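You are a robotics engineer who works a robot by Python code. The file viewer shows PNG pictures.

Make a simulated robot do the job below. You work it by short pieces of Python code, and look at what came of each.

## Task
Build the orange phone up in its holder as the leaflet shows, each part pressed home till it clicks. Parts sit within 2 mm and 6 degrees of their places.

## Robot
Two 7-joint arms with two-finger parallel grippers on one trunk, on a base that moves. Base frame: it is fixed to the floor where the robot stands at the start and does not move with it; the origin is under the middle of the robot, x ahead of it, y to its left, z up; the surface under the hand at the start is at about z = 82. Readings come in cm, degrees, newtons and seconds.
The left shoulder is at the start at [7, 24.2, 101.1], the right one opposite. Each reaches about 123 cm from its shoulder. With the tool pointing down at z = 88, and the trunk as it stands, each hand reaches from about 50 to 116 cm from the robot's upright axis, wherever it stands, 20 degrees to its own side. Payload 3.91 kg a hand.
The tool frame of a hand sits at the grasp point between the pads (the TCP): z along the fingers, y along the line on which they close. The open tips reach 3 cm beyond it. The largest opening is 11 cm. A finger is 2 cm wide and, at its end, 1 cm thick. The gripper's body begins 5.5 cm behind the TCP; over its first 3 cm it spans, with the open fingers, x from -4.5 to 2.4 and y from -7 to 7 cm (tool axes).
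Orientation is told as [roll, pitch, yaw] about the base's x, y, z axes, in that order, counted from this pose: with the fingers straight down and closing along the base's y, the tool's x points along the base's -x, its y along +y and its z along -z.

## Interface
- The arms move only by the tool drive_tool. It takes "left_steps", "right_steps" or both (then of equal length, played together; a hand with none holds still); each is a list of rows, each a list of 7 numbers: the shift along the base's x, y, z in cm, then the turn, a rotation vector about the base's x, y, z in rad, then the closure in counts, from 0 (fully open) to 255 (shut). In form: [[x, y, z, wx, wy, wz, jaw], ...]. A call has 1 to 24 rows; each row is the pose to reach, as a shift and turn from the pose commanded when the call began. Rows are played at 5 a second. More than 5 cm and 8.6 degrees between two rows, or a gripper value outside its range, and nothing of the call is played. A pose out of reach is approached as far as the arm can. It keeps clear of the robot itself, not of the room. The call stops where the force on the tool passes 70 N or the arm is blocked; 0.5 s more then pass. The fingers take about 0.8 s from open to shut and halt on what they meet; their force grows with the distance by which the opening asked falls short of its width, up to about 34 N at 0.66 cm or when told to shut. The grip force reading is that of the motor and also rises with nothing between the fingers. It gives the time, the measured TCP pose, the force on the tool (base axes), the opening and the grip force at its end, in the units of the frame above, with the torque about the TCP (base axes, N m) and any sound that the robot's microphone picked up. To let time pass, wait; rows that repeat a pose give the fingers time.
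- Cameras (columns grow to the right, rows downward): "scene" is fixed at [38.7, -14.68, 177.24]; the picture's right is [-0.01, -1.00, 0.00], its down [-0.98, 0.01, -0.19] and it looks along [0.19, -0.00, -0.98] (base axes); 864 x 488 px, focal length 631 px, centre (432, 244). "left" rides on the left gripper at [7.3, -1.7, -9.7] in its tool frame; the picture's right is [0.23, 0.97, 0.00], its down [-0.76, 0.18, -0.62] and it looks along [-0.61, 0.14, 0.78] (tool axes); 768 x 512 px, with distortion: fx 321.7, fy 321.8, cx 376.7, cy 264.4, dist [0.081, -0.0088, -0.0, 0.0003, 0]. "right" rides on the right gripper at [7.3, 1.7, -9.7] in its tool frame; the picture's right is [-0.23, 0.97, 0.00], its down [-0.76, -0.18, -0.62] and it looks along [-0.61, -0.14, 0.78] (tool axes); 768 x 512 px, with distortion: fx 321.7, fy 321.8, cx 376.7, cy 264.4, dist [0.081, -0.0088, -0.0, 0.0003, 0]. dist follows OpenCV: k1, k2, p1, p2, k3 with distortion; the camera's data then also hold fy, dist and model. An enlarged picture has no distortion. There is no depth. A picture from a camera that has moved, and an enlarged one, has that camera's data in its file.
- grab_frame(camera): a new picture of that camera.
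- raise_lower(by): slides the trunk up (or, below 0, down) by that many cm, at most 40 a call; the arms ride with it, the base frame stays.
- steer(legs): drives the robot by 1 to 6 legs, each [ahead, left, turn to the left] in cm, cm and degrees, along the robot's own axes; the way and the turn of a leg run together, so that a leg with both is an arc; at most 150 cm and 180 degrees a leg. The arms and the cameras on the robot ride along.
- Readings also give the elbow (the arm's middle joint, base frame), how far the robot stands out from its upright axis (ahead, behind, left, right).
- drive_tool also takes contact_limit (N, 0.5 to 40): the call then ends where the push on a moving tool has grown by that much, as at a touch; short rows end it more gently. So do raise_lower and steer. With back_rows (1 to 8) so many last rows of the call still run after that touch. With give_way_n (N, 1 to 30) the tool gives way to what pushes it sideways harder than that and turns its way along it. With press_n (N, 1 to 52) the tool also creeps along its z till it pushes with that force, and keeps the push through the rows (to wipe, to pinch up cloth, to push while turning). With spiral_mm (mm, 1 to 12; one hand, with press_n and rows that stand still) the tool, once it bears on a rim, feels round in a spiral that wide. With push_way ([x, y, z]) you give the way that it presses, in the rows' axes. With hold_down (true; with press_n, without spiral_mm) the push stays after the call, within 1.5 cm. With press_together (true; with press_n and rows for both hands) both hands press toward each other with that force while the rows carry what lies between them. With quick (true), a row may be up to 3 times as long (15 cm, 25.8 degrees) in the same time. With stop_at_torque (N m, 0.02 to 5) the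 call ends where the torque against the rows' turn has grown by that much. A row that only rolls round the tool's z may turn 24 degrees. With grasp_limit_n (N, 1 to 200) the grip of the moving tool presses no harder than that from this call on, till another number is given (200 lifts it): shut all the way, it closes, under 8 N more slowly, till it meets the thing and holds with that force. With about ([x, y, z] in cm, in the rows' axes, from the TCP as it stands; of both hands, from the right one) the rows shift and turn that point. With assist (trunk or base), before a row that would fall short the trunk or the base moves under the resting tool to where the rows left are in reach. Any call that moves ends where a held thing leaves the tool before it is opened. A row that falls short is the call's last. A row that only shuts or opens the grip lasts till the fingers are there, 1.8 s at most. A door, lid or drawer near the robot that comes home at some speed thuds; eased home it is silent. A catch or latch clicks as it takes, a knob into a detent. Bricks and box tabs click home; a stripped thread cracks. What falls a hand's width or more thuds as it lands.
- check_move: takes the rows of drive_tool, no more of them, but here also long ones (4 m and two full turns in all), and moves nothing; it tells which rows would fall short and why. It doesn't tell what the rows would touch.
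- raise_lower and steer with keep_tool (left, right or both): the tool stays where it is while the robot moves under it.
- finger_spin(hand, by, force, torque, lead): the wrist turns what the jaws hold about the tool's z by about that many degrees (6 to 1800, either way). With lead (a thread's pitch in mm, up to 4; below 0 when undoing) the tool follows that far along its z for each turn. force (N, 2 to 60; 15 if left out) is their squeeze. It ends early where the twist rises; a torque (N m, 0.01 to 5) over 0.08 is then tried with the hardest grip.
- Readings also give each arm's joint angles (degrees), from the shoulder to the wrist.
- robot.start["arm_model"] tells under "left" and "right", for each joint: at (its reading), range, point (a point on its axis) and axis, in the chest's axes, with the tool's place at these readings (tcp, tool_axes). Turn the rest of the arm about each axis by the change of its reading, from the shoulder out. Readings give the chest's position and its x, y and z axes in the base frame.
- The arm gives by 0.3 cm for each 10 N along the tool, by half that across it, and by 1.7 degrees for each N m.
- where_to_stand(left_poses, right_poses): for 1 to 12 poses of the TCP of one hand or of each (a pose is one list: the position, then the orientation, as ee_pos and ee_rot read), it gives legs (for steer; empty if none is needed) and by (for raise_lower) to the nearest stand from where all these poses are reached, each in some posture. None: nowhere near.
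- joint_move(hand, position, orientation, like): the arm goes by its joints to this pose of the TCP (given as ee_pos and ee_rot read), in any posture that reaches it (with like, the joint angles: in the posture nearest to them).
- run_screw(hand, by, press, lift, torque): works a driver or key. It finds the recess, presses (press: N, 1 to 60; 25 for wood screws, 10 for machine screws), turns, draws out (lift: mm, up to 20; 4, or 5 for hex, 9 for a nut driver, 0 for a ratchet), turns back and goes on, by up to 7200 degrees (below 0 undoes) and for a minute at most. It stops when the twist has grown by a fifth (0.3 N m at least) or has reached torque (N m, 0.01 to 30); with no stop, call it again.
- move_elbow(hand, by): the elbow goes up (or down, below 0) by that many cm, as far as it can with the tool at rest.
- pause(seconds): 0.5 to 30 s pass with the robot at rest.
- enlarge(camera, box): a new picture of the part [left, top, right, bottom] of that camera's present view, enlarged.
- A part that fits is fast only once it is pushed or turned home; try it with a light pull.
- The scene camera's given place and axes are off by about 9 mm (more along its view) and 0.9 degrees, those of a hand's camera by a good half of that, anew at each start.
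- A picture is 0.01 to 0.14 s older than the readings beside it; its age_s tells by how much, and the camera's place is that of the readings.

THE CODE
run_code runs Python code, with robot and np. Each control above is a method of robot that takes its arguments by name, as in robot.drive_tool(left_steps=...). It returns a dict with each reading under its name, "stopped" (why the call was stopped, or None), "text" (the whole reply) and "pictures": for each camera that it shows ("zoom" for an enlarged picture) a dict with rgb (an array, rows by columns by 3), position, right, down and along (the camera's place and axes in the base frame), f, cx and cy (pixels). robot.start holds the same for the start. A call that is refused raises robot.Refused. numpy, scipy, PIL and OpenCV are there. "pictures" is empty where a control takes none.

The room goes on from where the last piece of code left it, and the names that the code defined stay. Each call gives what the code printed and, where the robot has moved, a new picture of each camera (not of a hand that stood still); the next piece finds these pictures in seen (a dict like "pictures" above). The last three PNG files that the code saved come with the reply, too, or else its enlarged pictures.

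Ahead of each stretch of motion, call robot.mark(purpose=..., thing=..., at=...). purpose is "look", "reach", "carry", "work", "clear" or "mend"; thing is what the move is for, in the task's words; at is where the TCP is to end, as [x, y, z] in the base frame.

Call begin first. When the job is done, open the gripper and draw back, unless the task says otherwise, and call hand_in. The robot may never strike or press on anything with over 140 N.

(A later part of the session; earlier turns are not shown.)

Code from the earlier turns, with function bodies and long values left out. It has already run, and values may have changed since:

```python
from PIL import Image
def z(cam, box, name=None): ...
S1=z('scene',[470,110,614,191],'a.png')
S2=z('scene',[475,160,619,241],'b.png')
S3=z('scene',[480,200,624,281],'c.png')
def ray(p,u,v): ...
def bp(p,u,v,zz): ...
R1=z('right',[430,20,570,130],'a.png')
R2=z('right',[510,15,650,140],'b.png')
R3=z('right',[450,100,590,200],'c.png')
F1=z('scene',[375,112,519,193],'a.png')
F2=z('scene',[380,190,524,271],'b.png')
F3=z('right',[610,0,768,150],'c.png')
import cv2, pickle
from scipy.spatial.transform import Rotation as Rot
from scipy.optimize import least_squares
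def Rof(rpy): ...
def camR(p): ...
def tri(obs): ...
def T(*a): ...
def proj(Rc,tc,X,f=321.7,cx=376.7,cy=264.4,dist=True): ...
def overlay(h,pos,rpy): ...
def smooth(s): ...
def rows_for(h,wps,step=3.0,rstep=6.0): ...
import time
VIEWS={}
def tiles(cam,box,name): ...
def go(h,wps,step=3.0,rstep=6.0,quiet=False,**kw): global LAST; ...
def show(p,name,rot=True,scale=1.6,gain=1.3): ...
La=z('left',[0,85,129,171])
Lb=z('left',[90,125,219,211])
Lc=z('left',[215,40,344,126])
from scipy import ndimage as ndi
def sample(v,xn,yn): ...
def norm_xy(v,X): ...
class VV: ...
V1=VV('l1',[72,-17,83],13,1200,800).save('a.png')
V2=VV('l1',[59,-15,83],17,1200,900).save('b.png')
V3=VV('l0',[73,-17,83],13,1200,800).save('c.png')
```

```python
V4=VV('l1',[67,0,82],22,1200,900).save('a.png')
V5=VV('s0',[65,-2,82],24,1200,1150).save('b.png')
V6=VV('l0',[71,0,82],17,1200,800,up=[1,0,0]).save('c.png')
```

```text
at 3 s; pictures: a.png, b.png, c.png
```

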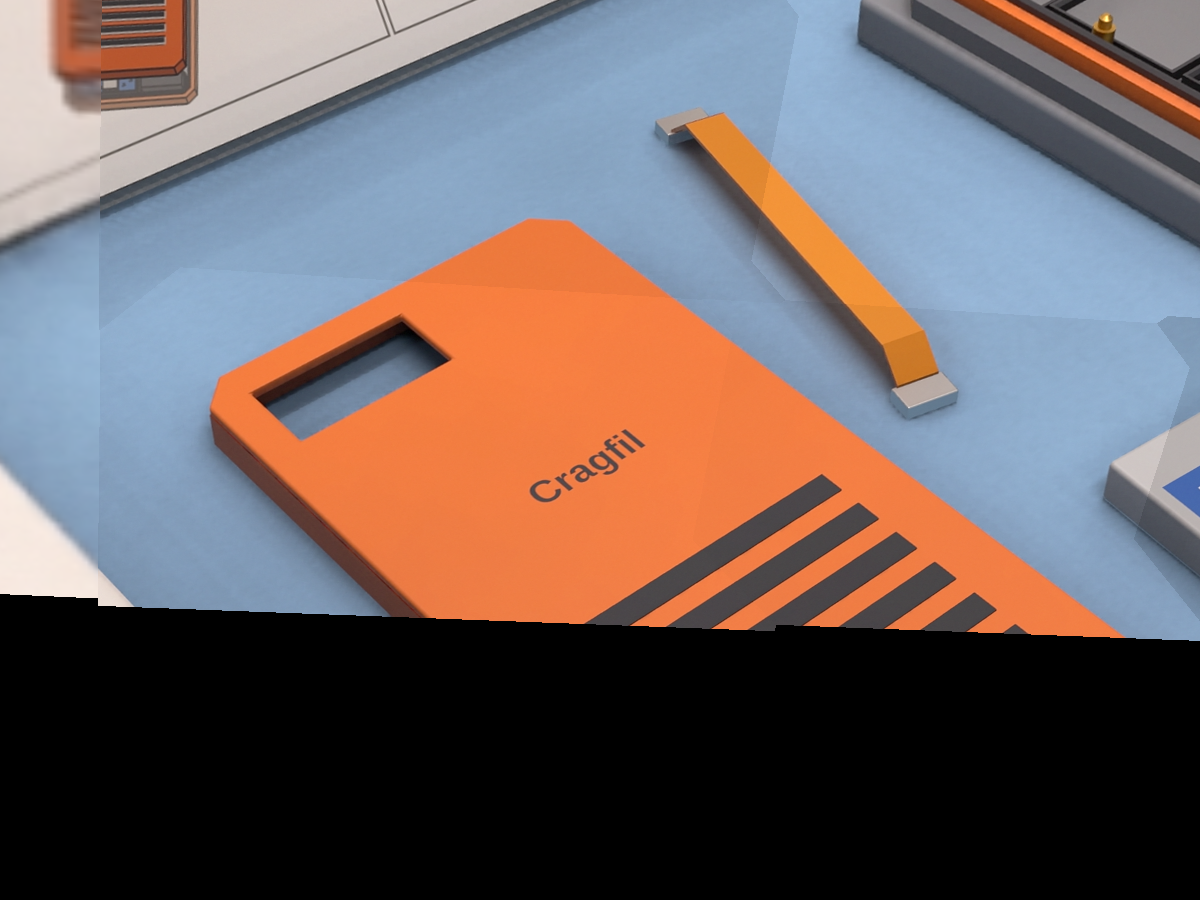

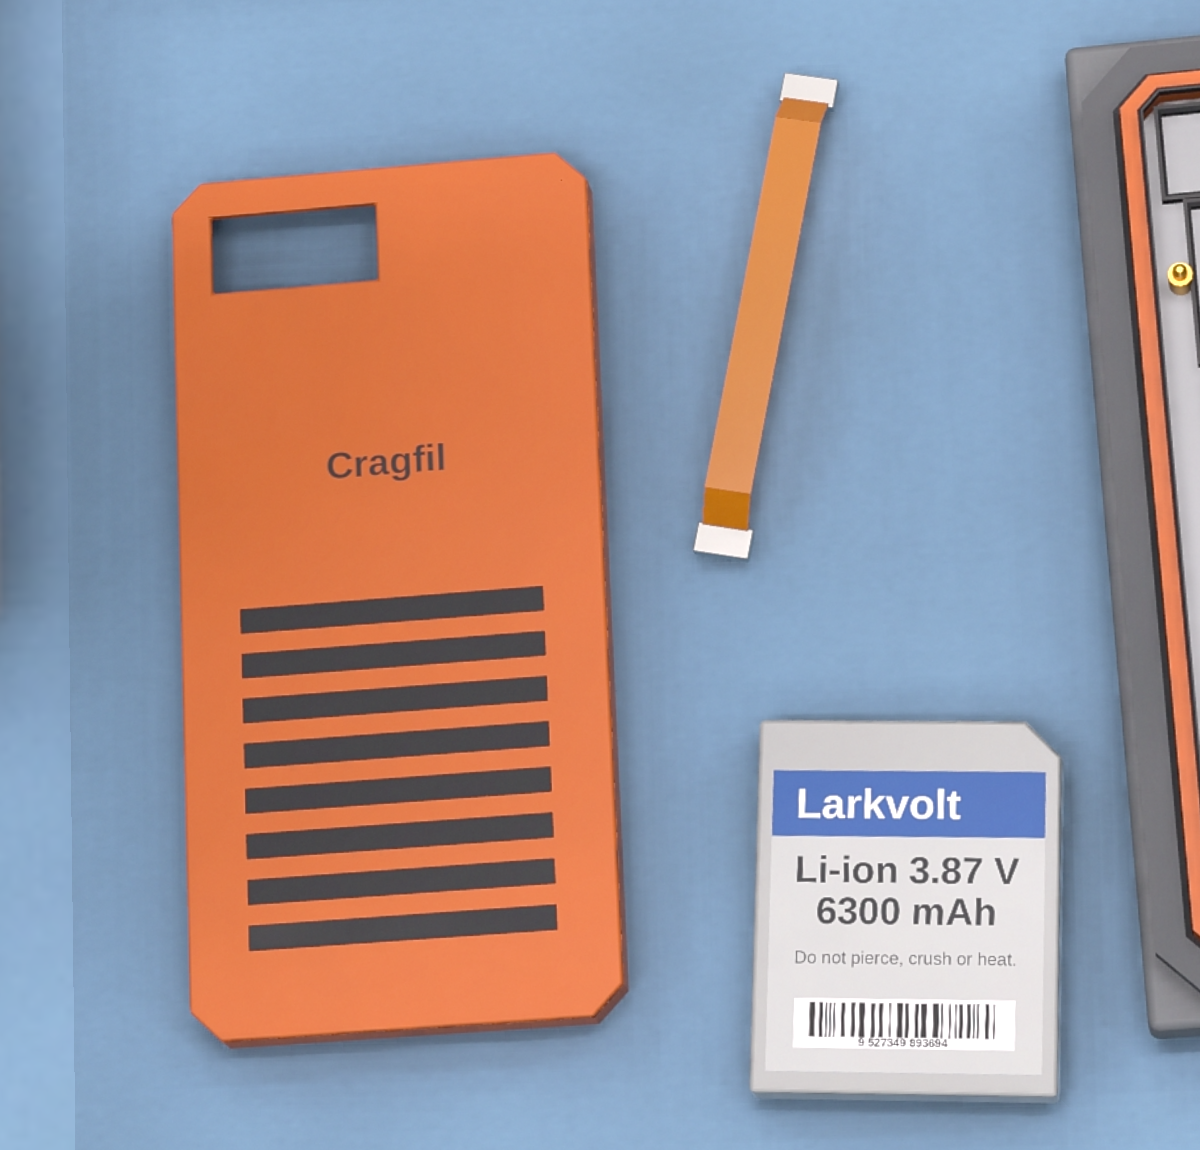

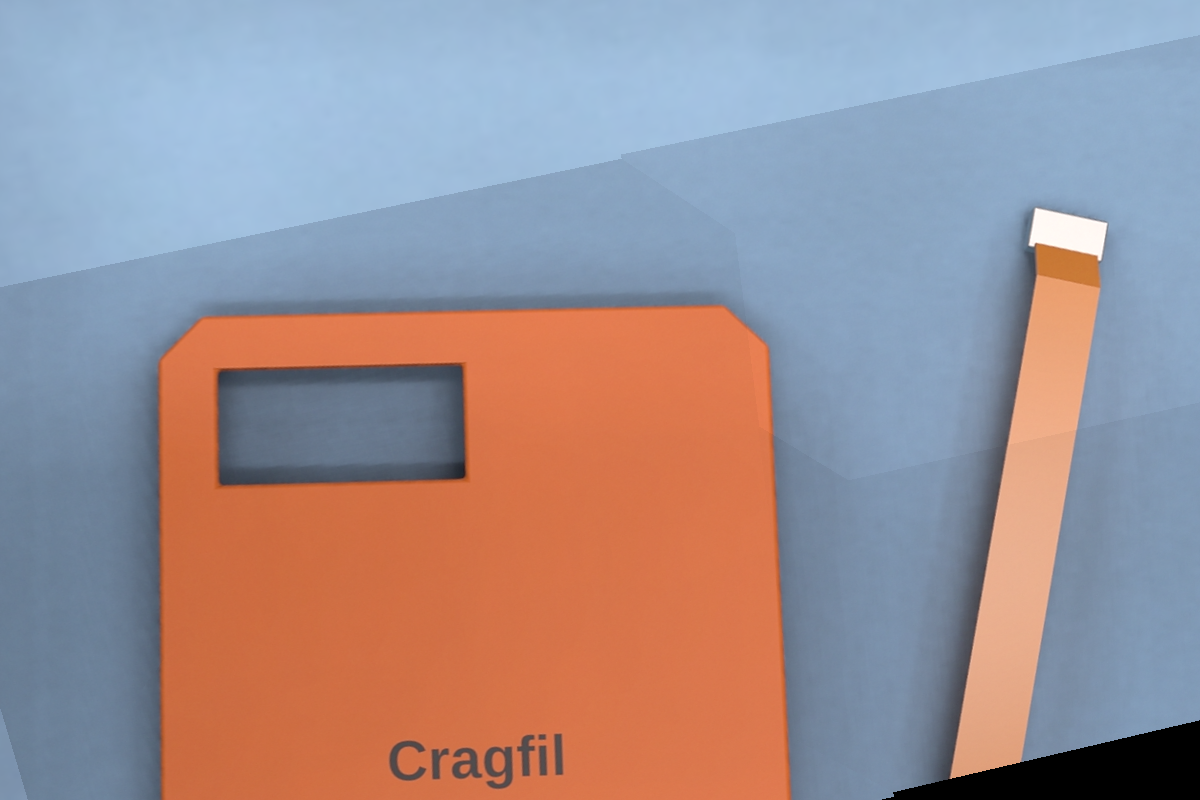

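```python
def O(src,u,w):
    if isinstance(src,VV):
        nm=[k for k,v in VIEWS.items() if v is src.v][0]; return (nm,src.n(u,w))
    if any(src is x for x in (La,Lb,Lc)):
        u=767-((u+.5)/1.6-.5);w=511-((w+.5)/1.6-.5);nm='l1'
    elif any(src is x for x in (S1,S2,S3,F1,F2)): nm='s0'
    else: nm='r0'
    return (nm,np.array([(u+.5-src['cx'])/src['f'],(w+.5-src['cy'])/src['f']]))
PT={}
def A(n,*a): PT.setdefault(n,[]).extend([O(*x) for x in a])
A('matFR',(S1,697,41),(R3,73,451),(Lb,329,142));A('matNL',(S3,93,399),(La,1050,757));A('matFL',(S1,85,76),(F3,177,496))
A('mA',(S2,552,16),(R1,347,446),(Lb,679,248));A('mB',(S2,622,242),(R1,242,158),(Lb,1136,367));A('mC',(S2,508,277),(R1,388,68),(Lb,1129,458));A('mD',(S2,445,74),(R1,478,341),(Lb,693,341));A('mE',(S2,460,43),(R1,460,385),(Lb,657,309))
A('b1FR',(S1,496,133),(R3,327,302),(Lb,315,235));A('b1FL',(S1,299,144),(R3,566,240),(Lb,173,338));A('b1NR',(S1,498,169),(R3,324,261),(Lb,373,249));A('b1NL',(S1,301,180),(R3,568,197),(Lb,232,353))
A('b2FR',(S1,379,359),(R2,252,305),(Lb,594,403));A('b2NR',(S1,382,410),(R2,251,240),(Lb,691,427));A('b2FL',(S1,206,369),(R2,450,248),(Lb,462,513))
A('o1',(F1,275,129),(V1,373,386),(V3,479,626),(F3,591,359));A('o2',(F1,255,154),(V1,382,420),(V3,511,696),(F3,618,339));A('o3',(F1,564,113),(V3,736,92),(F3,305,435));A('o4',(F1,588,136),(V3,809,66),(F3,286,416))
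A('o5',(F2,263,314),(V2,794,466));A('o6',(F2,288,337),(V2,853,451));A('o7',(F2,583,318),(V2,1002,187))
A('pinL',(F1,297,281),(V1,717,455),(V3,875,721),(F3,646,203));A('pinR',(F1,564,264),(V1,1071,189),(F3,360,284))
A('batNR',(F2,548,167),(V2,749,159));A('batFL',(F1,314,360),(V1,892,564),(F3,644,121))
A('mpNL',(F1,309,352),(V1,873,562),(F3,642,130));A('mpNR',(F1,560,338),(V1,1195,297),(F3,364,207));A('mpFL',(F1,302,227),(V1,593,457),(V3,728,680))
for i,(a,b,c) in enumerate(zip([(210,217),(377,203),(379,280),(212,295),(556,153),(587,179)],[(217,368),(465,362),(467,479),(218,487),(724,306),(768,346)],[(250,394),(402,315),(454,359),(300,441),(529,219),(571,222)])): A('cov%d'%i,(V5,*a),(V6,*b),(V4,*c))
for i,(a,c) in enumerate(zip([(543,586),(544,610),(551,767),(552,791)],[(822,474),(842,490),(975,592),(997,610)])): A('str%d'%i,(V5,*a),(V4,*c))
A('fx0',(V5,776,117),(V6,1036,275),(V4,686,125));A('fx1',(V5,822,123),(V6,1100,288),(V4,724,113));A('fx2',(V5,705,487),(V4,882,347));A('fx3',(V5,751,493),(V4,924,329))
for i,(a,c) in enumerate(zip([(774,770),(1046,772),(1045,838),(772,835)],[(279,818),(485,579),(570,607),(363,852)])): A('lab%d'%i,(V5,*a),(V2,*c))
for i,(a,c) in enumerate(zip([(132,241),(204,315),(307,218),(218,160),(252,161)],[(598,540),(865,541),(672,367),(457,394),(486,367)])): A('sub%d'%i,(S3,*a),(La,*c))
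for i,(a,c) in enumerate(zip([(358,259),(395,338),(661,219),(622,142)],[(817,360),(1059,393),(908,112),(698,91)])): A('sh%d'%i,(S3,*a),(La,*c))
for i,(a,c) in enumerate(zip([(165,36),(138,58),(176,101),(193,87),(194,71)],[(127,310),(152,348),(289,351),(273,328),(231,312)])): A('ear%d'%i,(S3,*a),(La,*c))
LEVEL=[['o%d'%i for i in range(1,8)],['matFR','matNL','matFL'],['cov%d'%i for i in range(6)],['b1FR','b1FL','b1NR','b1NL','b2FR','b2NR','b2FL'],['batNR','batFL','mpNL','mpNR','mpFL'],['lab%d'%i for i in range(4)],['sh%d'%i for i in range(4)]]
def E(w): return Rot.from_rotvec(w).as_matrix()
names=list(PT);vn=['s0','l0','r0','l1'];cams=['scene','left','right']
def wray(nm,n):
    v=VIEWS[nm];d=v['R']@np.array([*n,1]);return v['t'],d/np.linalg.norm(d)
X0=np.array([tri([wray(*o) for o in PT[n]])[0] for n in names])
def poses(x):
    P={}
    for i,n in enumerate(vn):
        v=VIEWS[n];m=x[6*cams.index(v['cam']):][:6];e=x[18+6*i:][:6]
        P[n]=(E(e[:3])@v['R_read']@E(m[:3]),v['t_read']+v['R_read']@m[3:]+e[3:])
    return P
def res(x):
    P=poses(x);X=x[42:].reshape(-1,3);r=[]
    for n,Xi in zip(names,X):
        for nm,o in PT[n]:
            Y=(Xi-P[nm][1])@P[nm][0];r.extend((Y[:2]/Y[2]-o)*(3788 if nm=='s0' else 1990)/1.0)
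    d=np.pi/180
    r.extend(x[:6]/([.55*d]*3+[.5,.5,.9]));r.extend(x[6:18]/(([.3*d]*3+[.3,.3,.5])*2));r.extend(x[18:42]/(([.08*d]*3+[.08]*3)*4))
    for g in LEVEL:
        zz=np.array([X[names.index(n),2] for n in g]);r.extend((zz-zz.mean())/0.02)
    return np.array(r)
s=least_squares(res,np.r_[np.zeros(42),X0.ravel()],loss='soft_l1',f_scale=2,x_scale='jac')
print(np.std(s.fun),np.abs(s.fun).max());print((s.x[:42].reshape(-1,6)*[57.3,57.3,57.3,1,1,1]).round(2))
for n,(R_,t_) in poses(s.x).items(): VIEWS[n]['R']=R_;VIEWS[n]['t']=t_
XP=dict(zip(names,s.x[42:].reshape(-1,3)))
for n in names: print(n,XP[n].round(2))
```

```text
0.8952948771437352 9.047083730790778
[[-0.59  0.01  0.42  0.23  0.48  2.03]
 [ 0.3  -0.15 -0.05  0.01 -0.27  0.05]
 [-0.14 -0.12  0.02  0.06  0.48 -0.93]
 [ 0.    0.01 -0.01 -0.01 -0.01 -0.01]
 [-0.07 -0.02 -0.08 -0.   -0.04 -0.04]
 [-0.01 -0.01 -0.01  0.01  0.    0.03]
 [ 0.    0.01  0.11 -0.    0.04  0.02]]
matFR [ 75.21 -39.12  82.65]
matNL [ 52.01 -24.37  82.63]
matFL [ 74.49 -23.33  82.64]
mA [ 67.49 -35.47  83.96]
mB [ 61.87 -37.12  82.97]
mC [ 61.04 -34.29  82.86]
mD [ 66.11 -32.76  83.74]
mE [ 66.82 -33.15  83.92]
b1FR [ 72.5  -33.6   83.48]
b1FL [ 72.28 -28.65  83.47]
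b1NR [ 71.56 -33.66  83.47]
b1NL [ 71.33 -28.7   83.47]
b2FR [ 66.57 -30.38  83.48]
b2NR [ 65.21 -30.46  83.47]
b2FL [ 66.39 -26.04  83.47]
o1 [ 72.25 -13.58  84.13]
o2 [ 71.69 -13.08  84.11]
o3 [ 72.68 -20.83  84.05]
o4 [ 72.05 -21.46  84.05]
o5 [ 55.58 -13.83  84.09]
o6 [ 54.98 -14.45  84.1 ]
o7 [ 55.34 -21.64  84.08]
pinL [ 68.16 -14.1   84.63]
pinR [ 68.5  -20.75  84.63]
batNR [ 59.16 -20.9   83.97]
batFL [ 66.28 -14.4   83.99]
mpNL [ 66.49 -14.34  83.97]
mpNR [ 66.79 -20.67  83.95]
mpFL [ 69.78 -14.21  83.96]
cov0 [70.83  5.04 82.89]
cov1 [70.95  1.66 82.9 ]
cov2 [69.33  1.62 82.9 ]
cov3 [69.2   4.99 82.91]
cov4 [71.79 -1.92 82.9 ]
cov5 [71.23 -2.52 82.9 ]
str0 [62.93 -1.63 82.98]
str1 [62.44 -1.65 82.97]
str2 [59.35 -1.76 82.98]
str3 [58.87 -1.78 82.96]
fx0 [72.28 -6.3  82.94]
fx1 [72.11 -7.2  82.94]
fx2 [64.79 -4.8  82.89]
fx3 [64.62 -5.69 82.97]
lab0 [59.13 -6.04 82.96]
lab1 [ 58.89 -11.2   82.96]
lab2 [ 57.62 -11.14  82.96]
lab3 [57.92 -5.96 82.96]
sub0 [ 56.   -25.46  82.74]
sub1 [ 54.09 -27.17  82.79]
sub2 [ 56.5  -29.82  82.79]
sub3 [ 58.   -27.67  82.76]
sub4 [ 57.97 -28.51  82.77]
sh0 [ 55.44 -31.03  82.8 ]
sh1 [ 53.45 -31.86  82.8 ]
sh2 [ 56.33 -38.61  82.81]
sh3 [ 58.32 -37.74  82.8 ]
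ear0 [ 61.09 -26.39  83.24]
ear1 [ 60.55 -25.7   83.22]
ear2 [ 59.4  -26.61  83.25]
ear3 [ 59.73 -27.05  83.25]
ear4 [ 60.18 -27.08  83.28]
at 3 s; pictures: none, as the robot has not moved
```

```python
def Rz(a):
    a=np.radians(a);return np.array([[np.cos(a),-np.sin(a),0],[np.sin(a),np.cos(a),0],[0,0,1]])
class OV(VV):
    """ortho top view on plane z=c[2]; picture up = heading yaw"""
    def __init__(s,v,c,yaw,ppc,W=1000,H=750,gain=1.3,gamma=0.8,grid=None):
        if isinstance(v,str): v=VIEWS[v]
        s.v=v;s.c=np.array(c,float);s.Q=Rz(yaw);s.ppc=ppc;s.W=W;s.H=H
        u,w=np.meshgrid(np.arange(W),np.arange(H));X=s.bp(u,w)
        im,_=sample(v,*norm_xy(v,X));s.im=np.ascontiguousarray(np.clip((im/255*gain)**gamma*255,0,255).astype(np.uint8))
    def bp(s,u,w,zz=None):
        u=np.array(u,float);w=np.array(w,float)
        return s.c+np.stack([-(w-s.H/2)/s.ppc,-(u-s.W/2)/s.ppc,0*u],-1)@s.Q.T
    def px(s,X):
        X=np.array(X,float);o=s.v['t'];X=o+(X-o)*((s.c[2]-o[2])/(X[...,2]-o[2]))[...,None]
        Y=(X-s.c)@s.Q;return np.stack([-Y[...,1]*s.ppc+s.W/2,-Y[...,0]*s.ppc+s.H/2],-1)
    def n(s,u,w): return np.array(norm_xy(s.v,s.bp(u,w)))
PC=(XP['o1']+XP['o3']+XP['o6']+XP['o7'])/4;PY=2.85;print(PC)
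def PH(u,v,zz): return np.array([PC[0],PC[1],0])+Rz(PY)@np.array([u,v,zz])
OV('s0',PH(5.5,0,83.97),PY,125,1200,900).save('a.png')
OV('s0',PH(-6,0,83.97),PY,125,1200,750).save('b.png')
fa=z('right',[200,200,329,286]);fb=z('right',[490,150,619,236])
show(np.hstack([fa['rgb'],fb['rgb']]),'c.png',False,1,2.0)
```

```text
[ 63.81361742 -17.62432818  84.0898849 ]
at 3 s; pictures: a.png, b.png, c.png
```

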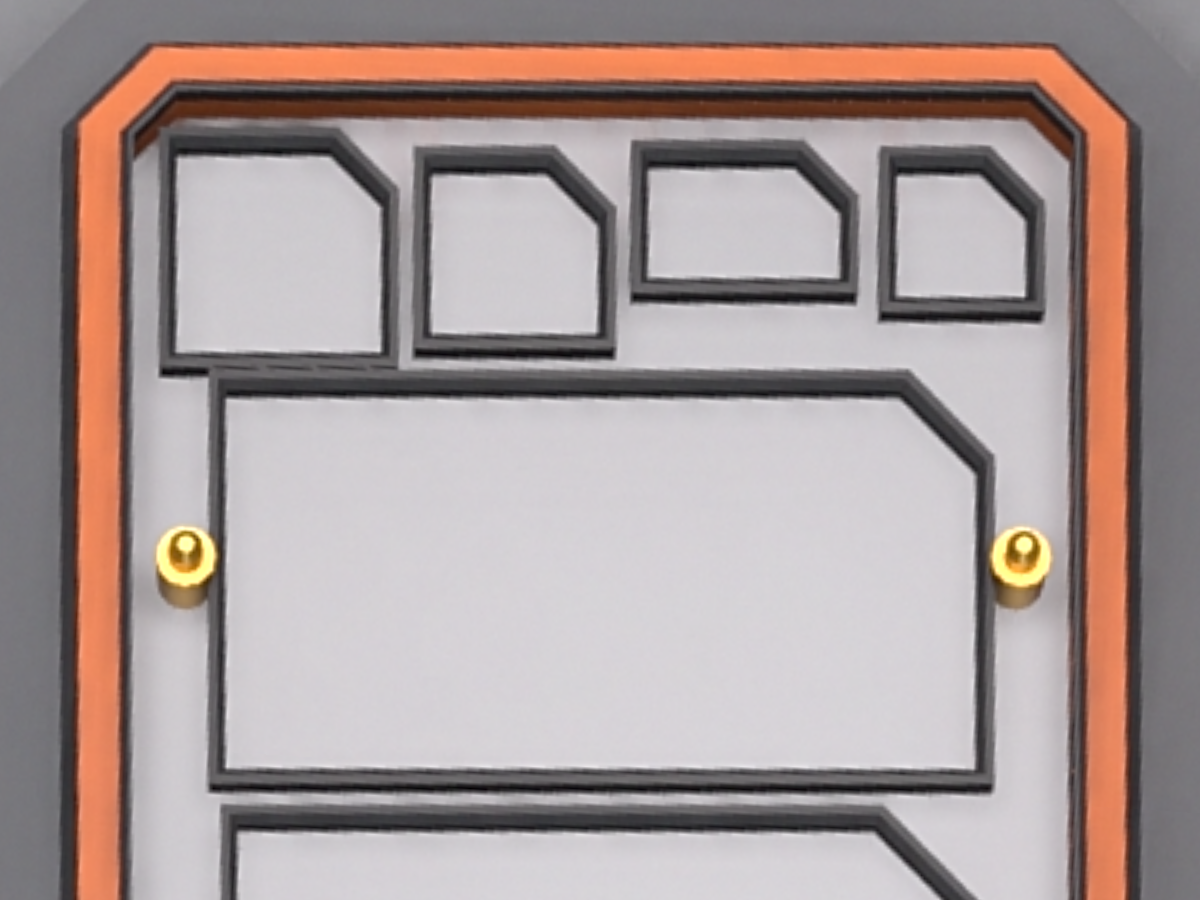

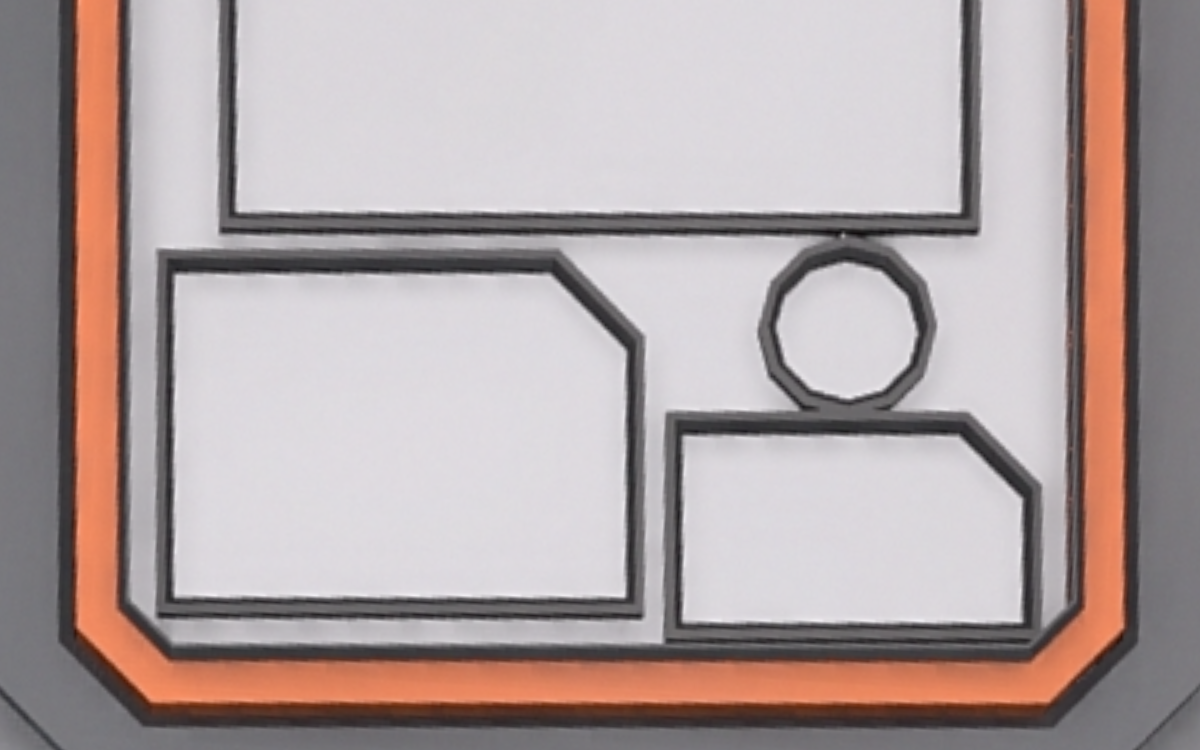

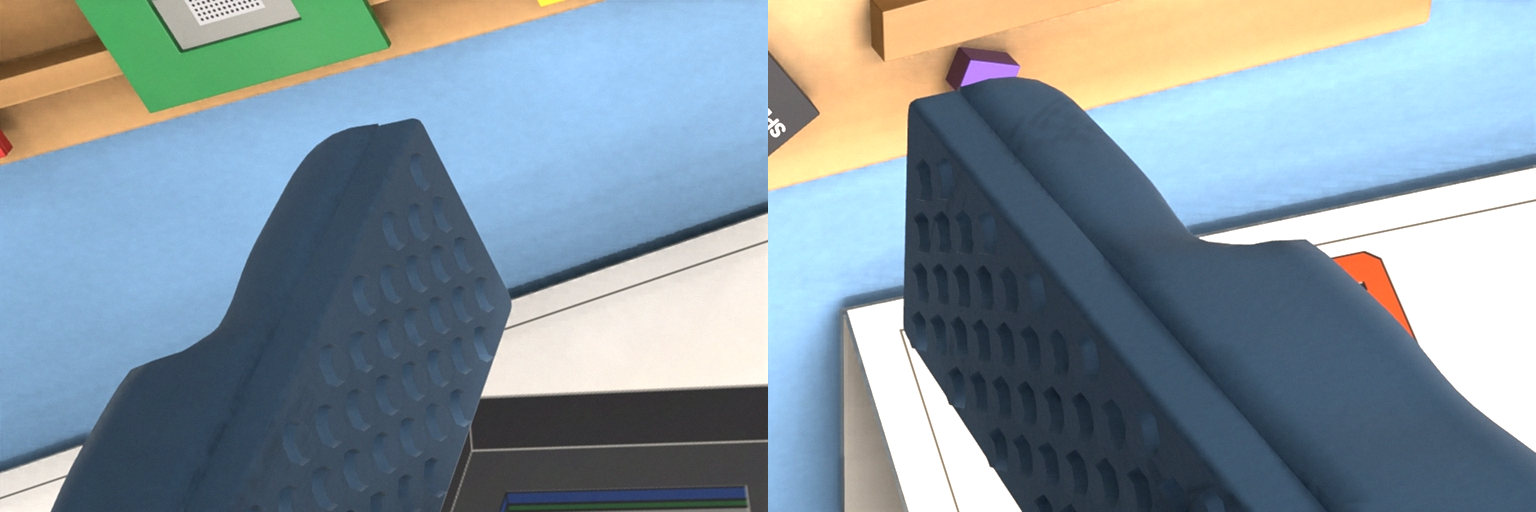

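```python
def cham(a,b,c):  # a along u (length), b along v; cut corner at +u,-v; CCW
    return np.array([[a/2,b/2],[-a/2,b/2],[-a/2,-b/2],[a/2-c,-b/2],[a/2,-b/2+c]])
def rect(a,b): return np.array([[a/2,b/2],[-a/2,b/2],[-a/2,-b/2],[a/2,-b/2]])
def octa(L,W,c): return np.array([[L,W-c],[L-c,W],[-L+c,W],[-L,W-c],[-L,-W+c],[-L+c,-W],[L-c,-W],[L,-W+c]])
def circ(r,n=24,ph=0): a=np.arange(n)*2*np.pi/n+ph;return np.stack([np.cos(a),np.sin(a)],1)*r
K45=2-np.sqrt(2)
class Mod:
    def __init__(s): s.A=[];s.B=[];s.N=[];s.sol=[];s.R=np.eye(3);s.t=np.zeros(3)
    def at(s,R,t): s.R=R;s.t=np.array(t,float);return s
    def ring(s,P,zz,face=0):
        A_=np.c_[P,np.full(len(P),zz)];B_=np.roll(A_,-1,0);d=B_-A_;N=np.c_[d[:,1],-d[:,0],0*d[:,0]];N/=np.linalg.norm(N,axis=1)[:,None]
        s.A.append(A_@s.R.T+s.t);s.B.append(B_@s.R.T+s.t);s.N.append(face*N@s.R.T)
    def seg(s,A_,B_):
        A_=np.atleast_2d(np.array(A_,float));B_=np.atleast_2d(np.array(B_,float));s.A.append(A_@s.R.T+s.t);s.B.append(B_@s.R.T+s.t);s.N.append(0*A_)
    def solid(s,P,z0,z1): s.sol.append((np.array(P,float),z0,z1,s.R,s.t))
    def prism(s,P,z0,z1,vert=True,bottom=True):
        s.ring(P,z1);s.solid(P,z0,z1)
        if bottom: s.ring(P,z0,1)
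        if vert: s.seg(np.c_[P,np.full(len(P),z0)],np.c_[P,np.full(len(P),z1)])
    def wall(s,Po,Pi,z0,z1):
        n=len(Po)
        for i in range(n): s.solid([Po[i],Po[(i+1)%n],Pi[(i+1)%n],Pi[i]],z0,z1)
    def arr(s): return np.vstack(s.A),np.vstack(s.B),np.vstack(s.N)
def hidden(X,o,sols,eps=0.006):
    hid=np.zeros(len(X),bool)
    for P,z0,z1,R,t in sols:
        Xl=(X-t)@R;D=(o-t)@R-Xl;d=np.roll(P,-1,0)-P;N=np.c_[d[:,1],-d[:,0],0*d[:,0]];N/=np.linalg.norm(N,axis=1)[:,None]
        c=np.r_[(N[:,:2]*P).sum(1),z1,-z0]-eps;N=np.vstack([N,[0,0,1],[0,0,-1]])
        num=c-Xl@N.T;den=D@N.T;den[np.abs(den)<1e-12]=1e-12;q=num/den
        hid|=np.maximum(np.where(den<0,q,-9).max(1),0)<np.minimum(np.where(den>0,q,9).min(1),1)
    return hid
def samples(m,v,ds=0.12,occ=(),margin=0.04):
    A_,B_,N=m.arr();L=np.linalg.norm(B_-A_,axis=1);I=[];S=[]
    for i,l in enumerate(L):
        n=int(np.clip(round(l/ds),1,40));I+=[i]*n;e=min(0.05/l,0.3);S+=list(e+(1-2*e)*(np.arange(n)+.5)/n)
    I=np.array(I);S=np.array(S);X=A_[I]+(B_-A_)[I]*S[:,None];Tn=((B_-A_)/L[:,None])[I]
    D=v['t']-X;D/=np.linalg.norm(D,axis=1)[:,None];M=np.cross(Tn,D);sn=np.linalg.norm(M,axis=1);M/=sn[:,None]
    k=((N[I]*D).sum(1)>0.03)|(np.abs(N[I]).sum(1)==0);k&=sn>0.35;k&=((X-v['t'])@v['R'])[:,2]>1
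    I,S,X,Tn,M=I[k],S[k],X[k],Tn[k],M[k]
    k=~hidden(X,v['t'],m.sol)
    if len(occ): k&=~hidden(X,v['t'],occ,-margin)
    return I[k],S[k],X[k],Tn[k],M[k]
def observe(m,v,rng,ds=0.12,occ=(),thr=0.05,margin=0.04):
    I,S,X,Tn,M=samples(m,v,ds,occ,margin)
    if len(I)==0: return None
    f=3788 if v['cam']=='scene' else 1990
    pix=((X-v['t'])@v['R'])[:,2]/f; stp=max(np.median(pix)*0.5,rng/40); n=int(rng/stp)+5; ss=np.arange(-n,n+1)*stp
    Q=X[:,None,None]+M[:,None,None]*ss[None,:,None,None]+Tn[:,None,None]*np.array([-.04,-.02,0,.02,.04])[None,None,:,None]
    col,ok=sample(v,*norm_xy(v,Q));col=col.mean(2);ok=ok.all((1,2))
    g=np.linalg.norm(ndi.gaussian_filter1d(col,1.5,axis=1,order=1),axis=2)/(np.linalg.norm(col,axis=2).mean(1)[:,None]+40)*5
    pk=np.zeros_like(g,bool);pk[:,4:-4]=(g[:,4:-4]>=g[:,3:-5])&(g[:,4:-4]>g[:,5:-3])
    sc_=np.where(pk&(g>thr),np.sqrt(g)*np.exp(-0.5*(ss/(0.8*rng))**2),0);j=np.clip(sc_.argmax(1),1,2*n-1);a=np.arange(len(j));ok&=sc_.max(1)>0
    g0,g1,g2=g[a,j-1],g[a,j],g[a,j+1];off=ss[j]+stp*np.clip(0.5*(g0-g2)/(g0-2*g1+g2-1e-12),-1,1)
    Qo=X+M*off[:,None];nn=np.cross(Tn,Qo-v['t']);nn/=np.linalg.norm(nn,axis=1)[:,None]
    w=np.clip(g1/0.3,0.2,1)/np.hypot(pix*0.5,0.005)
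    return dict(I=I[ok],S=S[ok],n=(nn@v['R'])[ok],w=w[ok],Q=Qo[ok],tot=len(I))
def eres(AB,ob,R,t):
    X=AB[0][ob['I']]+(AB[1]-AB[0])[ob['I']]*ob['S'][:,None];return (((X-t)@R)*ob['n']).sum(1)*ob['w']
def draw(V,m,col=(0,255,0),occ=(),ds=0.06,r=1):
    X=samples(m,V.v,ds,occ)[2]
    if len(X): V.dot(X,col,r)
    return V
G=dict(px=PC[0],py=PC[1],pyaw=2.82,zf=83.72,zo=84.10,zl=84.3,zp=83.97,L=8.68,W=4.22,c=0.6,wl=0.35,wi=0.45,wp=0.12,zm=82.66,zb=83.47)
POCK=dict(gold=(7.124,2.56,1.9,1.9,.48),blue=(7.128,.676,1.6,1.6,.48),ear=(7.372,-1.156,1.21,1.81,.44),F=(7.272,-2.896,1.32,1.32,.44),main=(4.5,-.01,3.31,6.29,.68),bat=(-1.08,0,7.47,6.09,.75),sub=(-6.436,1.592,2.89,3.89,.68),spk=(-7.184,-2.028,1.8,3.0,.58))
for k,x in POCK.items():
    for nm,val in zip('uvabc',x): G['p_%s_%s'%(k,nm)]=val
G.update(p_mot_u=-5.588,p_mot_v=-1.972,p_mot_r=0.715)
def m_phone(g,m=None,skip=()):
    m=m or Mod();m.at(Rz(g['pyaw']),[g['px'],g['py'],0])
    oc=lambda d:octa(g['L']-d,g['W']-d,g['c']-K45*d)
    m.ring(oc(0),g['zo']);m.ring(oc(g['wl']),g['zo'],1);m.ring(oc(g['wi']),g['zo'],-1);m.ring(oc(g['wi']),g['zf'],-1);m.ring(oc(g['wi']),g['zl'],1)
    m.wall(oc(0),oc(g['wi']),83,g['zo']);m.wall(oc(g['wl']),oc(g['wi']),83,g['zl']-0.02)
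    for k in list(POCK)+['mot']:
        c=np.array([g['p_%s_u'%k],g['p_%s_v'%k]]);w=g['wp']
        if k=='mot': Po=c+circ(g['p_mot_r'],12);Pi=c+circ(g['p_mot_r']-w*1.035,12)
        else:
            a,b,cc=[g['p_%s_%s'%(k,n)] for n in 'abc'];Po=c+cham(a,b,cc);Pi=c+cham(a-2*w,b-2*w,cc-K45*w)
        m.wall(Po,Pi,83,g['zp'])
        if k in skip: continue
        m.ring(Po,g['zp'],-1);m.ring(Po,g['zf'],1);m.ring(Pi,g['zf'],-1)
    return m
def sb(src,u,w,zz):
    o,d=wray(*O(src,u,w));return o+d*(zz-o[2])/d[2]
def init_part(src,pts,zz,P):
    Q=np.array([sb(src,u,w,zz)[:2] for u,w in pts]);a=P-P.mean(0);b=Q-Q.mean(0)
    th=np.degrees(np.arctan2((a[:,0]*b[:,1]-a[:,1]*b[:,0]).sum(),(a*b).sum()));c=Q.mean(0)-Rz(th)[:2,:2]@P.mean(0);return c[0],c[1],th
PARTS=dict(gold=(1.6,1.6,.4,.9),blue=(1.3,1.3,.4,.85),F=(1.0,1.0,.35,.58),ear=(.9,1.5,.35,.58),spk=(1.5,2.7,.5,.7))
INI=dict(gold=(S2,[(186,198),(235,176)],),)
ims=[]
for k,(src,u,w) in dict(gold=(S2,200,160),blue=(S1,321,240),F=(S1,415,98),ear=(S3,167,68),spk=(S1,588,130),mot=(S1,177,254)).items():
    zz=G['zm']+(PARTS[k][3] if k in PARTS else .5);c=sb(src,u,w,zz);print(k,c.round(2));ims.append(OV('s0',c,0,125,400,400,gain=1.6,gamma=.6).im);INI[k]=c
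Image.fromarray(np.vstack([np.hstack(ims[:3]),np.hstack(ims[3:])])).save('a.png')
draw(VV('l1',[69.5,-17,84],11,1200,700),m_phone(G)).save('b.png')
```

```text
gold [ 63.98 -26.58  83.56]
blue [ 69.71 -29.09  83.51]
F [ 73.55 -31.68  83.24]
ear [ 60.26 -26.42  83.24]
spk [ 72.59 -36.02  83.36]
mot [ 69.5  -25.48  83.16]
at 3 s; pictures: a.png, b.png
```

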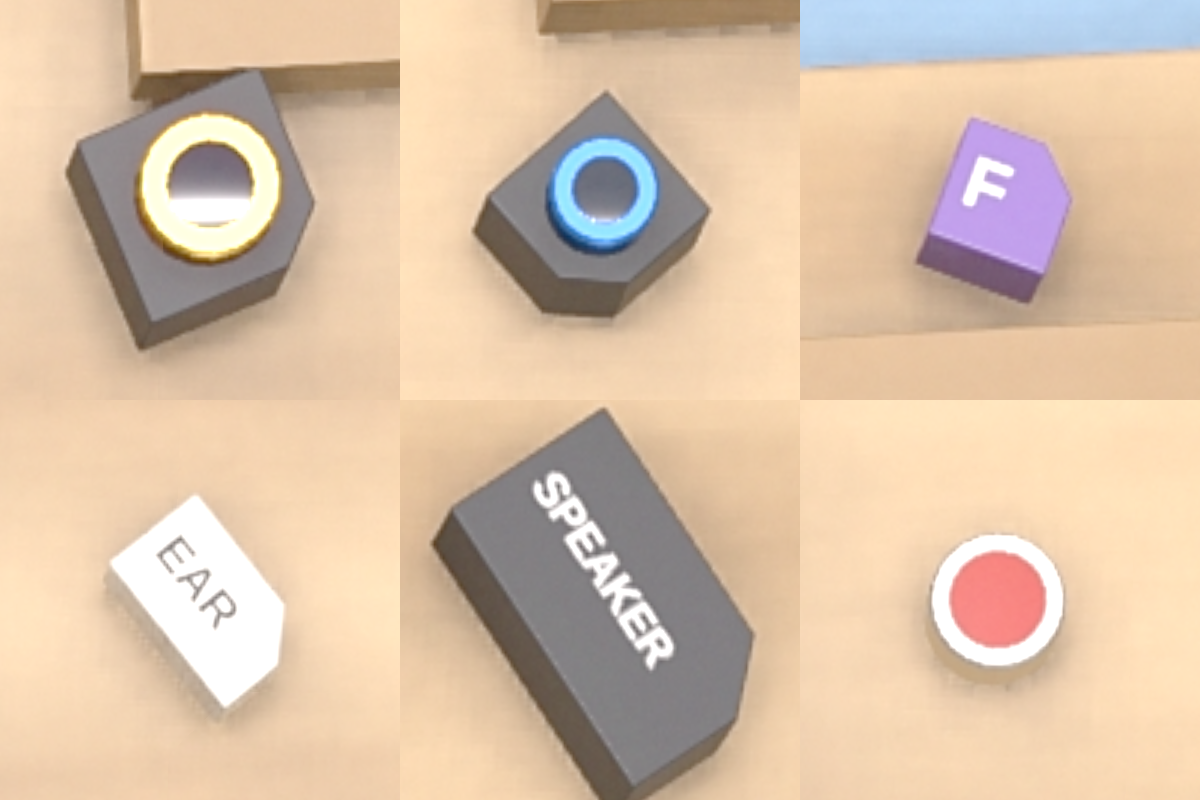

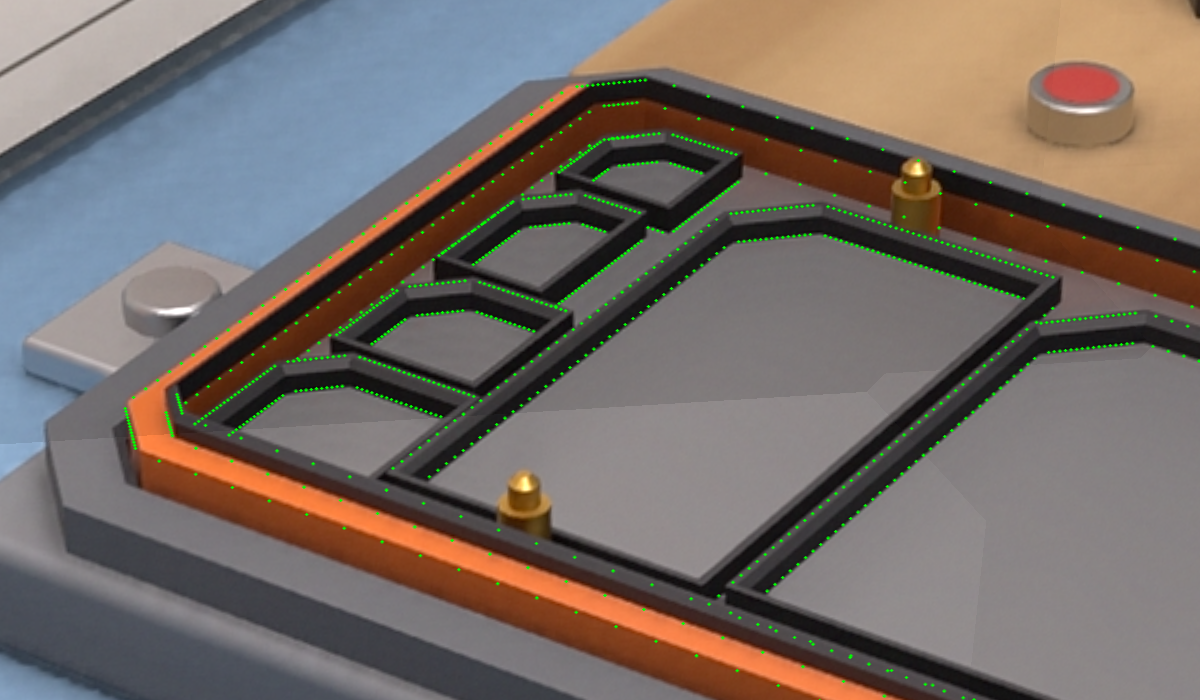

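```python
for k,(yaw,px_) in dict(gold=(-67.8,(205,194)),blue=(-137.5,(200,204)),F=(-21,(208,196)),ear=(-52,(209,203)),spk=(-56,(223,200))).items():
    c=INI[k]+np.array([-(px_[1]-200)/125,-(px_[0]-200)/125,0])
    G.update({k+'_x':c[0],k+'_y':c[1],k+'_yaw':yaw});G.update({k+'_'+n:val for n,val in zip('abch',PARTS[k])})
G.update(gold_a=1.55,gold_b=1.55,blue_a=1.27,blue_b=1.27,mot_x=INI['mot'][0],mot_y=INI['mot'][1]+.02,mot_yaw=0,mot_r=.53,mot_h=.5)
def fit2(Q,P):
    Q=np.array(Q)[:,:2];a=P-P.mean(0);b=Q-Q.mean(0)
    th=np.degrees(np.arctan2((a[:,0]*b[:,1]-a[:,1]*b[:,0]).sum(),(a*b).sum()));c=Q.mean(0)-Rz(th)[:2,:2]@P.mean(0);return c[0],c[1],th
def setp(k,xyz,**d): G.update({k+'_x':xyz[0],k+'_y':xyz[1],k+'_yaw':xyz[2]});G.update({k+'_'+n:v for n,v in d.items()})
setp('sub',fit2([XP['sub%d'%i] for i in (0,1,2,4,3)],cham(2.56,3.56,.6)),a=2.56,b=3.56,c=.6,h=.1)
setp('sh',fit2([XP['sh%d'%i] for i in (0,1,2,3)],rect(2.16,7.3)),a=2.16,b=7.32,h=.12)
setp('b1',fit2([XP[n] for n in ('b1FL','b1NL','b1NR','b1FR')],rect(.95,4.95)),a=.95,b=4.96,h=.8)
setp('b2',fit2([XP[n] for n in ('b2FL','b2NR','b2FR')],rect(1.36,4.35)[[0,2,3]]),a=1.36,b=4.35,h=.8)
setp('bat',fit2([sb(V5,u,w,82.96) for u,w in [(761,720),(751,1093),(1059,1098),(1061,757),(1026,723)]],cham(7.14,5.76,.66)),a=7.14,b=5.76,c=.66,h=.75)
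setp('cov',fit2([sb(V5,u,w,82.92) for u,w in [(201,184),(173,215),(191,1012),(225,1041),(597,1015),(626,984),(587,179),(556,153)]],octa(8.68,4.22,.6)),h=.7)
G['zt']=82.22
P=np.c_[cham(2.98,5.96,.6),np.full(5,.1)];Q=np.array([XP[n] for n in ('mC','mB','mA','mE','mD')])
Rm,_=Rot.align_vectors(Q-Q.mean(0),P-P.mean(0));e=Rm.as_euler('xyz',degrees=True);c=Q.mean(0)-Rm.apply(P.mean(0));print(e,c,_)
setp('main',(c[0],c[1],e[2]),a=2.98,b=5.96,c=.6,h=.1,z=c[2],rx=e[0],ry=e[1])
def pose(g,k):
    zz=g.get(k+'_z',g['zt'] if k in('bat','cov','flex') else g['zm'])
    return Rot.from_euler('xyz',[g.get(k+'_rx',0),g.get(k+'_ry',0),g[k+'_yaw']],degrees=True).as_matrix(),np.array([g[k+'_x'],g[k+'_y'],zz])
LENS=dict(gold=(.58,.2),blue=(.44,.2))
def m_part(g,k,m=None,Rt=None):
    m=m or Mod();m.at(*(Rt or pose(g,k)));h=g[k+'_h']
    if k=='mot': m.prism(circ(g['mot_r']),0,h,False)
    elif k=='cov': m.prism(octa(g['L'],g['W'],g['c']),0,h,False)
    elif k+'_c' in g:
        P=cham(g[k+'_a'],g[k+'_b'],g[k+'_c'])
        if h<.2: m.ring(P,h,-1);m.ring(P,0,1);m.solid(P,0,h)
        else: m.prism(P,0,h)
    elif k=='sh': P=rect(g[k+'_a'],g[k+'_b']);m.ring(P,h,-1);m.ring(P,0,1);m.solid(P,0,h)
    else: m.prism(rect(g[k+'_a'],g[k+'_b']),0,h)
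    if k in LENS: m.solid(circ(LENS[k][0]+.03,12),h+.02,h+LENS[k][1]+.03)
    return m
ALL=['gold','blue','F','ear','spk','mot','sub','sh','b1','b2','bat','cov','main']
def m_all(g,ks=ALL):
    m=m_phone(g)
    for k in ks: m_part(g,k,m)
    return m
def bigfit(keys,rng,it=1):
    global G,XB
    obs={n:observe(m_all(G),VIEWS[n],rng,0.2) for n in vn}
    def f(x):
        g=dict(G);g.update(zip(keys,x[42:]));AB=m_all(g).arr();P=poses(x);d=np.pi/180
        r=[0.4*eres(AB,obs[n],*P[n]) for n in vn];r=np.concatenate(r);r=np.sign(r)*np.sqrt(np.log1p(r*r))
        return np.r_[r,x[:6]/([.55*d]*3+[.5,.5,.9]),x[6:18]/(([.3*d]*3+[.3,.3,.5])*2),x[18:42]/(([.08*d]*3+[.08]*3)*4),(x[42:]-x0[42:])/0.5]
    x0=np.r_[XB,[G[k] for k in keys]];s=least_squares(f,x0,x_scale='jac',max_nfev=8)
    XB=s.x[:42];G.update(zip(keys,s.x[42:]))
    for n,(R_,t_) in poses(s.x).items(): VIEWS[n]['R']=R_;VIEWS[n]['t']=t_
    AB=m_all(G).arr();print({n:(len(obs[n]['I']),round(10*np.median(np.abs(eres(AB,obs[n],VIEWS[n]['R'],VIEWS[n]['t'])/obs[n]['w'])),3)) for n in vn})
XB=s.x[:42].copy();t0=time.time()
for rng in (0.09,0.06,0.05): bigfit([k for k in G if k!='mot_yaw'],rng);print(time.time()-t0)
print({k:round(float(v),3) for k,v in G.items()});print((XB.reshape(-1,6)*[57.3,57.3,57.3,1,1,1]).round(2))
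draw(VV('l1',[67,-29,83],17,1400,700),m_all(G)).save('a.png');draw(VV('r0',[68,-25,83],17,1400,900),m_all(G)).save('b.png')
```

```text
[ -9.73023067   2.1016006  106.25653754] [ 64.28433864 -34.86210623  83.31562101] 0.05789865533777127
{'s0': (2097, np.float64(0.043)), 'l0': (484, np.float64(0.018)), 'r0': (1168, np.float64(0.026)), 'l1': (1918, np.float64(0.04))}
5.229801893234253
{'s0': (2069, np.float64(0.043)), 'l0': (467, np.float64(0.015)), 'r0': (1155, np.float64(0.019)), 'l1': (1806, np.float64(0.032))}
10.399178743362427
{'s0': (2070, np.float64(0.044)), 'l0': (461, np.float64(0.014)), 'r0': (1150, np.float64(0.018)), 'l1': (1799, np.float64(0.031))}
14.840360164642334
{'px': 63.83, 'py': -17.461, 'pyaw': 2.814, 'zf': 83.74, 'zo': 84.136, 'zl': 84.378, 'zp': 84.02, 'L': 8.614, 'W': 4.154, 'c': 0.592, 'wl': 0.319, 'wi': 0.419, 'wp': 0.137, 'zm': 82.652, 'zb': 83.47, 'p_gold_u': 7.083, 'p_gold_v': 2.57, 'p_gold_a': 1.903, 'p_gold_b': 1.906, 'p_gold_c': 0.494, 'p_blue_u': 7.079, 'p_blue_v': 0.691, 'p_blue_a': 1.61, 'p_blue_b': 1.609, 'p_blue_c': 0.492, 'p_ear_u': 7.325, 'p_ear_v': -1.139, 'p_ear_a': 1.213, 'p_ear_b': 1.807, 'p_ear_c': 0.441, 'p_F_u': 7.226, 'p_F_v': -2.873, 'p_F_a': 1.312, 'p_F_b': 1.318, 'p_F_c': 0.45, 'p_main_u': 4.456, 'p_main_v': -0.002, 'p_main_a': 3.29, 'p_main_b': 6.256, 'p_main_c': 0.687, 'p_bat_u': -1.087, 'p_bat_v': -0.001, 'p_bat_a': 7.452, 'p_bat_b': 6.062, 'p_bat_c': 0.789, 'p_sub_u': -6.43, 'p_sub_v': 1.57, 'p_sub_a': 2.904, 'p_sub_b': 3.865, 'p_sub_c': 0.694, 'p_spk_u': -7.171, 'p_spk_v': -2.03, 'p_spk_a': 1.801, 'p_spk_b': 2.996, 'p_spk_c': 0.588, 'p_mot_u': -5.588, 'p_mot_v': -1.981, 'p_mot_r': 0.713, 'gold_x': 64.048, 'gold_y': -26.419, 'gold_yaw': -67.324, 'gold_a': 1.567, 'gold_b': 1.577, 'gold_c': 0.394, 'gold_h': 0.875, 'blue_x':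 69.678, 'blue_y': -28.848, 'blue_yaw': -138.757, 'blue_a': 1.275, 'blue_b': 1.283, 'blue_c': 0.397, 'blue_h': 0.869, 'F_x': 73.533, 'F_y': -31.475, 'F_yaw': -20.472, 'F_a': 0.979, 'F_b': 0.971, 'F_c': 0.333, 'F_h': 0.675, 'ear_x': 60.288, 'ear_y': -26.291, 'ear_yaw': -51.719, 'ear_a': 0.882, 'ear_b': 1.471, 'ear_c': 0.336, 'ear_h': 0.586, 'spk_x': 72.583, 'spk_y': -35.893, 'spk_yaw': -56.64, 'spk_a': 1.487, 'spk_b': 2.662, 'spk_c': 0.494, 'spk_h': 0.765, 'mot_x': 69.515, 'mot_y': -25.257, 'mot_yaw': 0.0, 'mot_r': 0.519, 'mot_h': 0.445, 'sub_x': 56.306, 'sub_y': -27.438, 'sub_yaw': 42.351, 'sub_a': 2.579, 'sub_b': 3.568, 'sub_c': 0.596, 'sub_h': 0.109, 'sh_x': 55.956, 'sh_y': -34.571, 'sh_yaw': 23.276, 'sh_a': 2.132, 'sh_b': 7.233, 'sh_h': 0.152, 'b1_x': 71.919, 'b1_y': -30.931, 'b1_yaw': 2.744, 'b1_a': 0.978, 'b1_b': 4.936, 'b1_h': 0.781, 'b2_x': 65.834, 'b2_y': -28.057, 'b2_yaw': 2.761, 'b2_a': 1.37, 'b2_b': 4.338, 'b2_h': 0.778, 'bat_x': 56.45, 'bat_y': -8.352, 'bat_yaw': -2.393, 'bat_a': 7.077, 'bat_b': 5.665, 'bat_c': 0.682, 'bat_h': 0.901, 'cov_x': 63.028, 'cov_y': 1.448, 'cov_yaw': 2.044, 'cov_h': 0.888, 'zt': 82.122, 'main_x': 64.306, 'main_y': -34.641, 'main_yaw': 106.164, 'main_a': 2.987, 'main_b': 5.942, 'main_c': 0.595, 'main_h': -0.044, 'main_z': 83.352, 'main_rx': -9.916, 'main_ry': 3.12}
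[[-0.61 -0.18  0.39  0.39  0.41  2.4 ]
 [ 0.46 -0.02  0.08 -0.06 -0.21  0.2 ]
 [-0.26  0.19  0.09  0.13  0.25 -0.69]
 [ 0.01  0.01 -0.01 -0.01 -0.01 -0.02]
 [-0.02 -0.01 -0.01 -0.01 -0.06 -0.05]
 [ 0.01 -0.02  0.    0.01  0.01  0.03]
 [ 0.03  0.02  0.03  0.01  0.04  0.04]]
at 3 s; pictures: a.png, b.png
```

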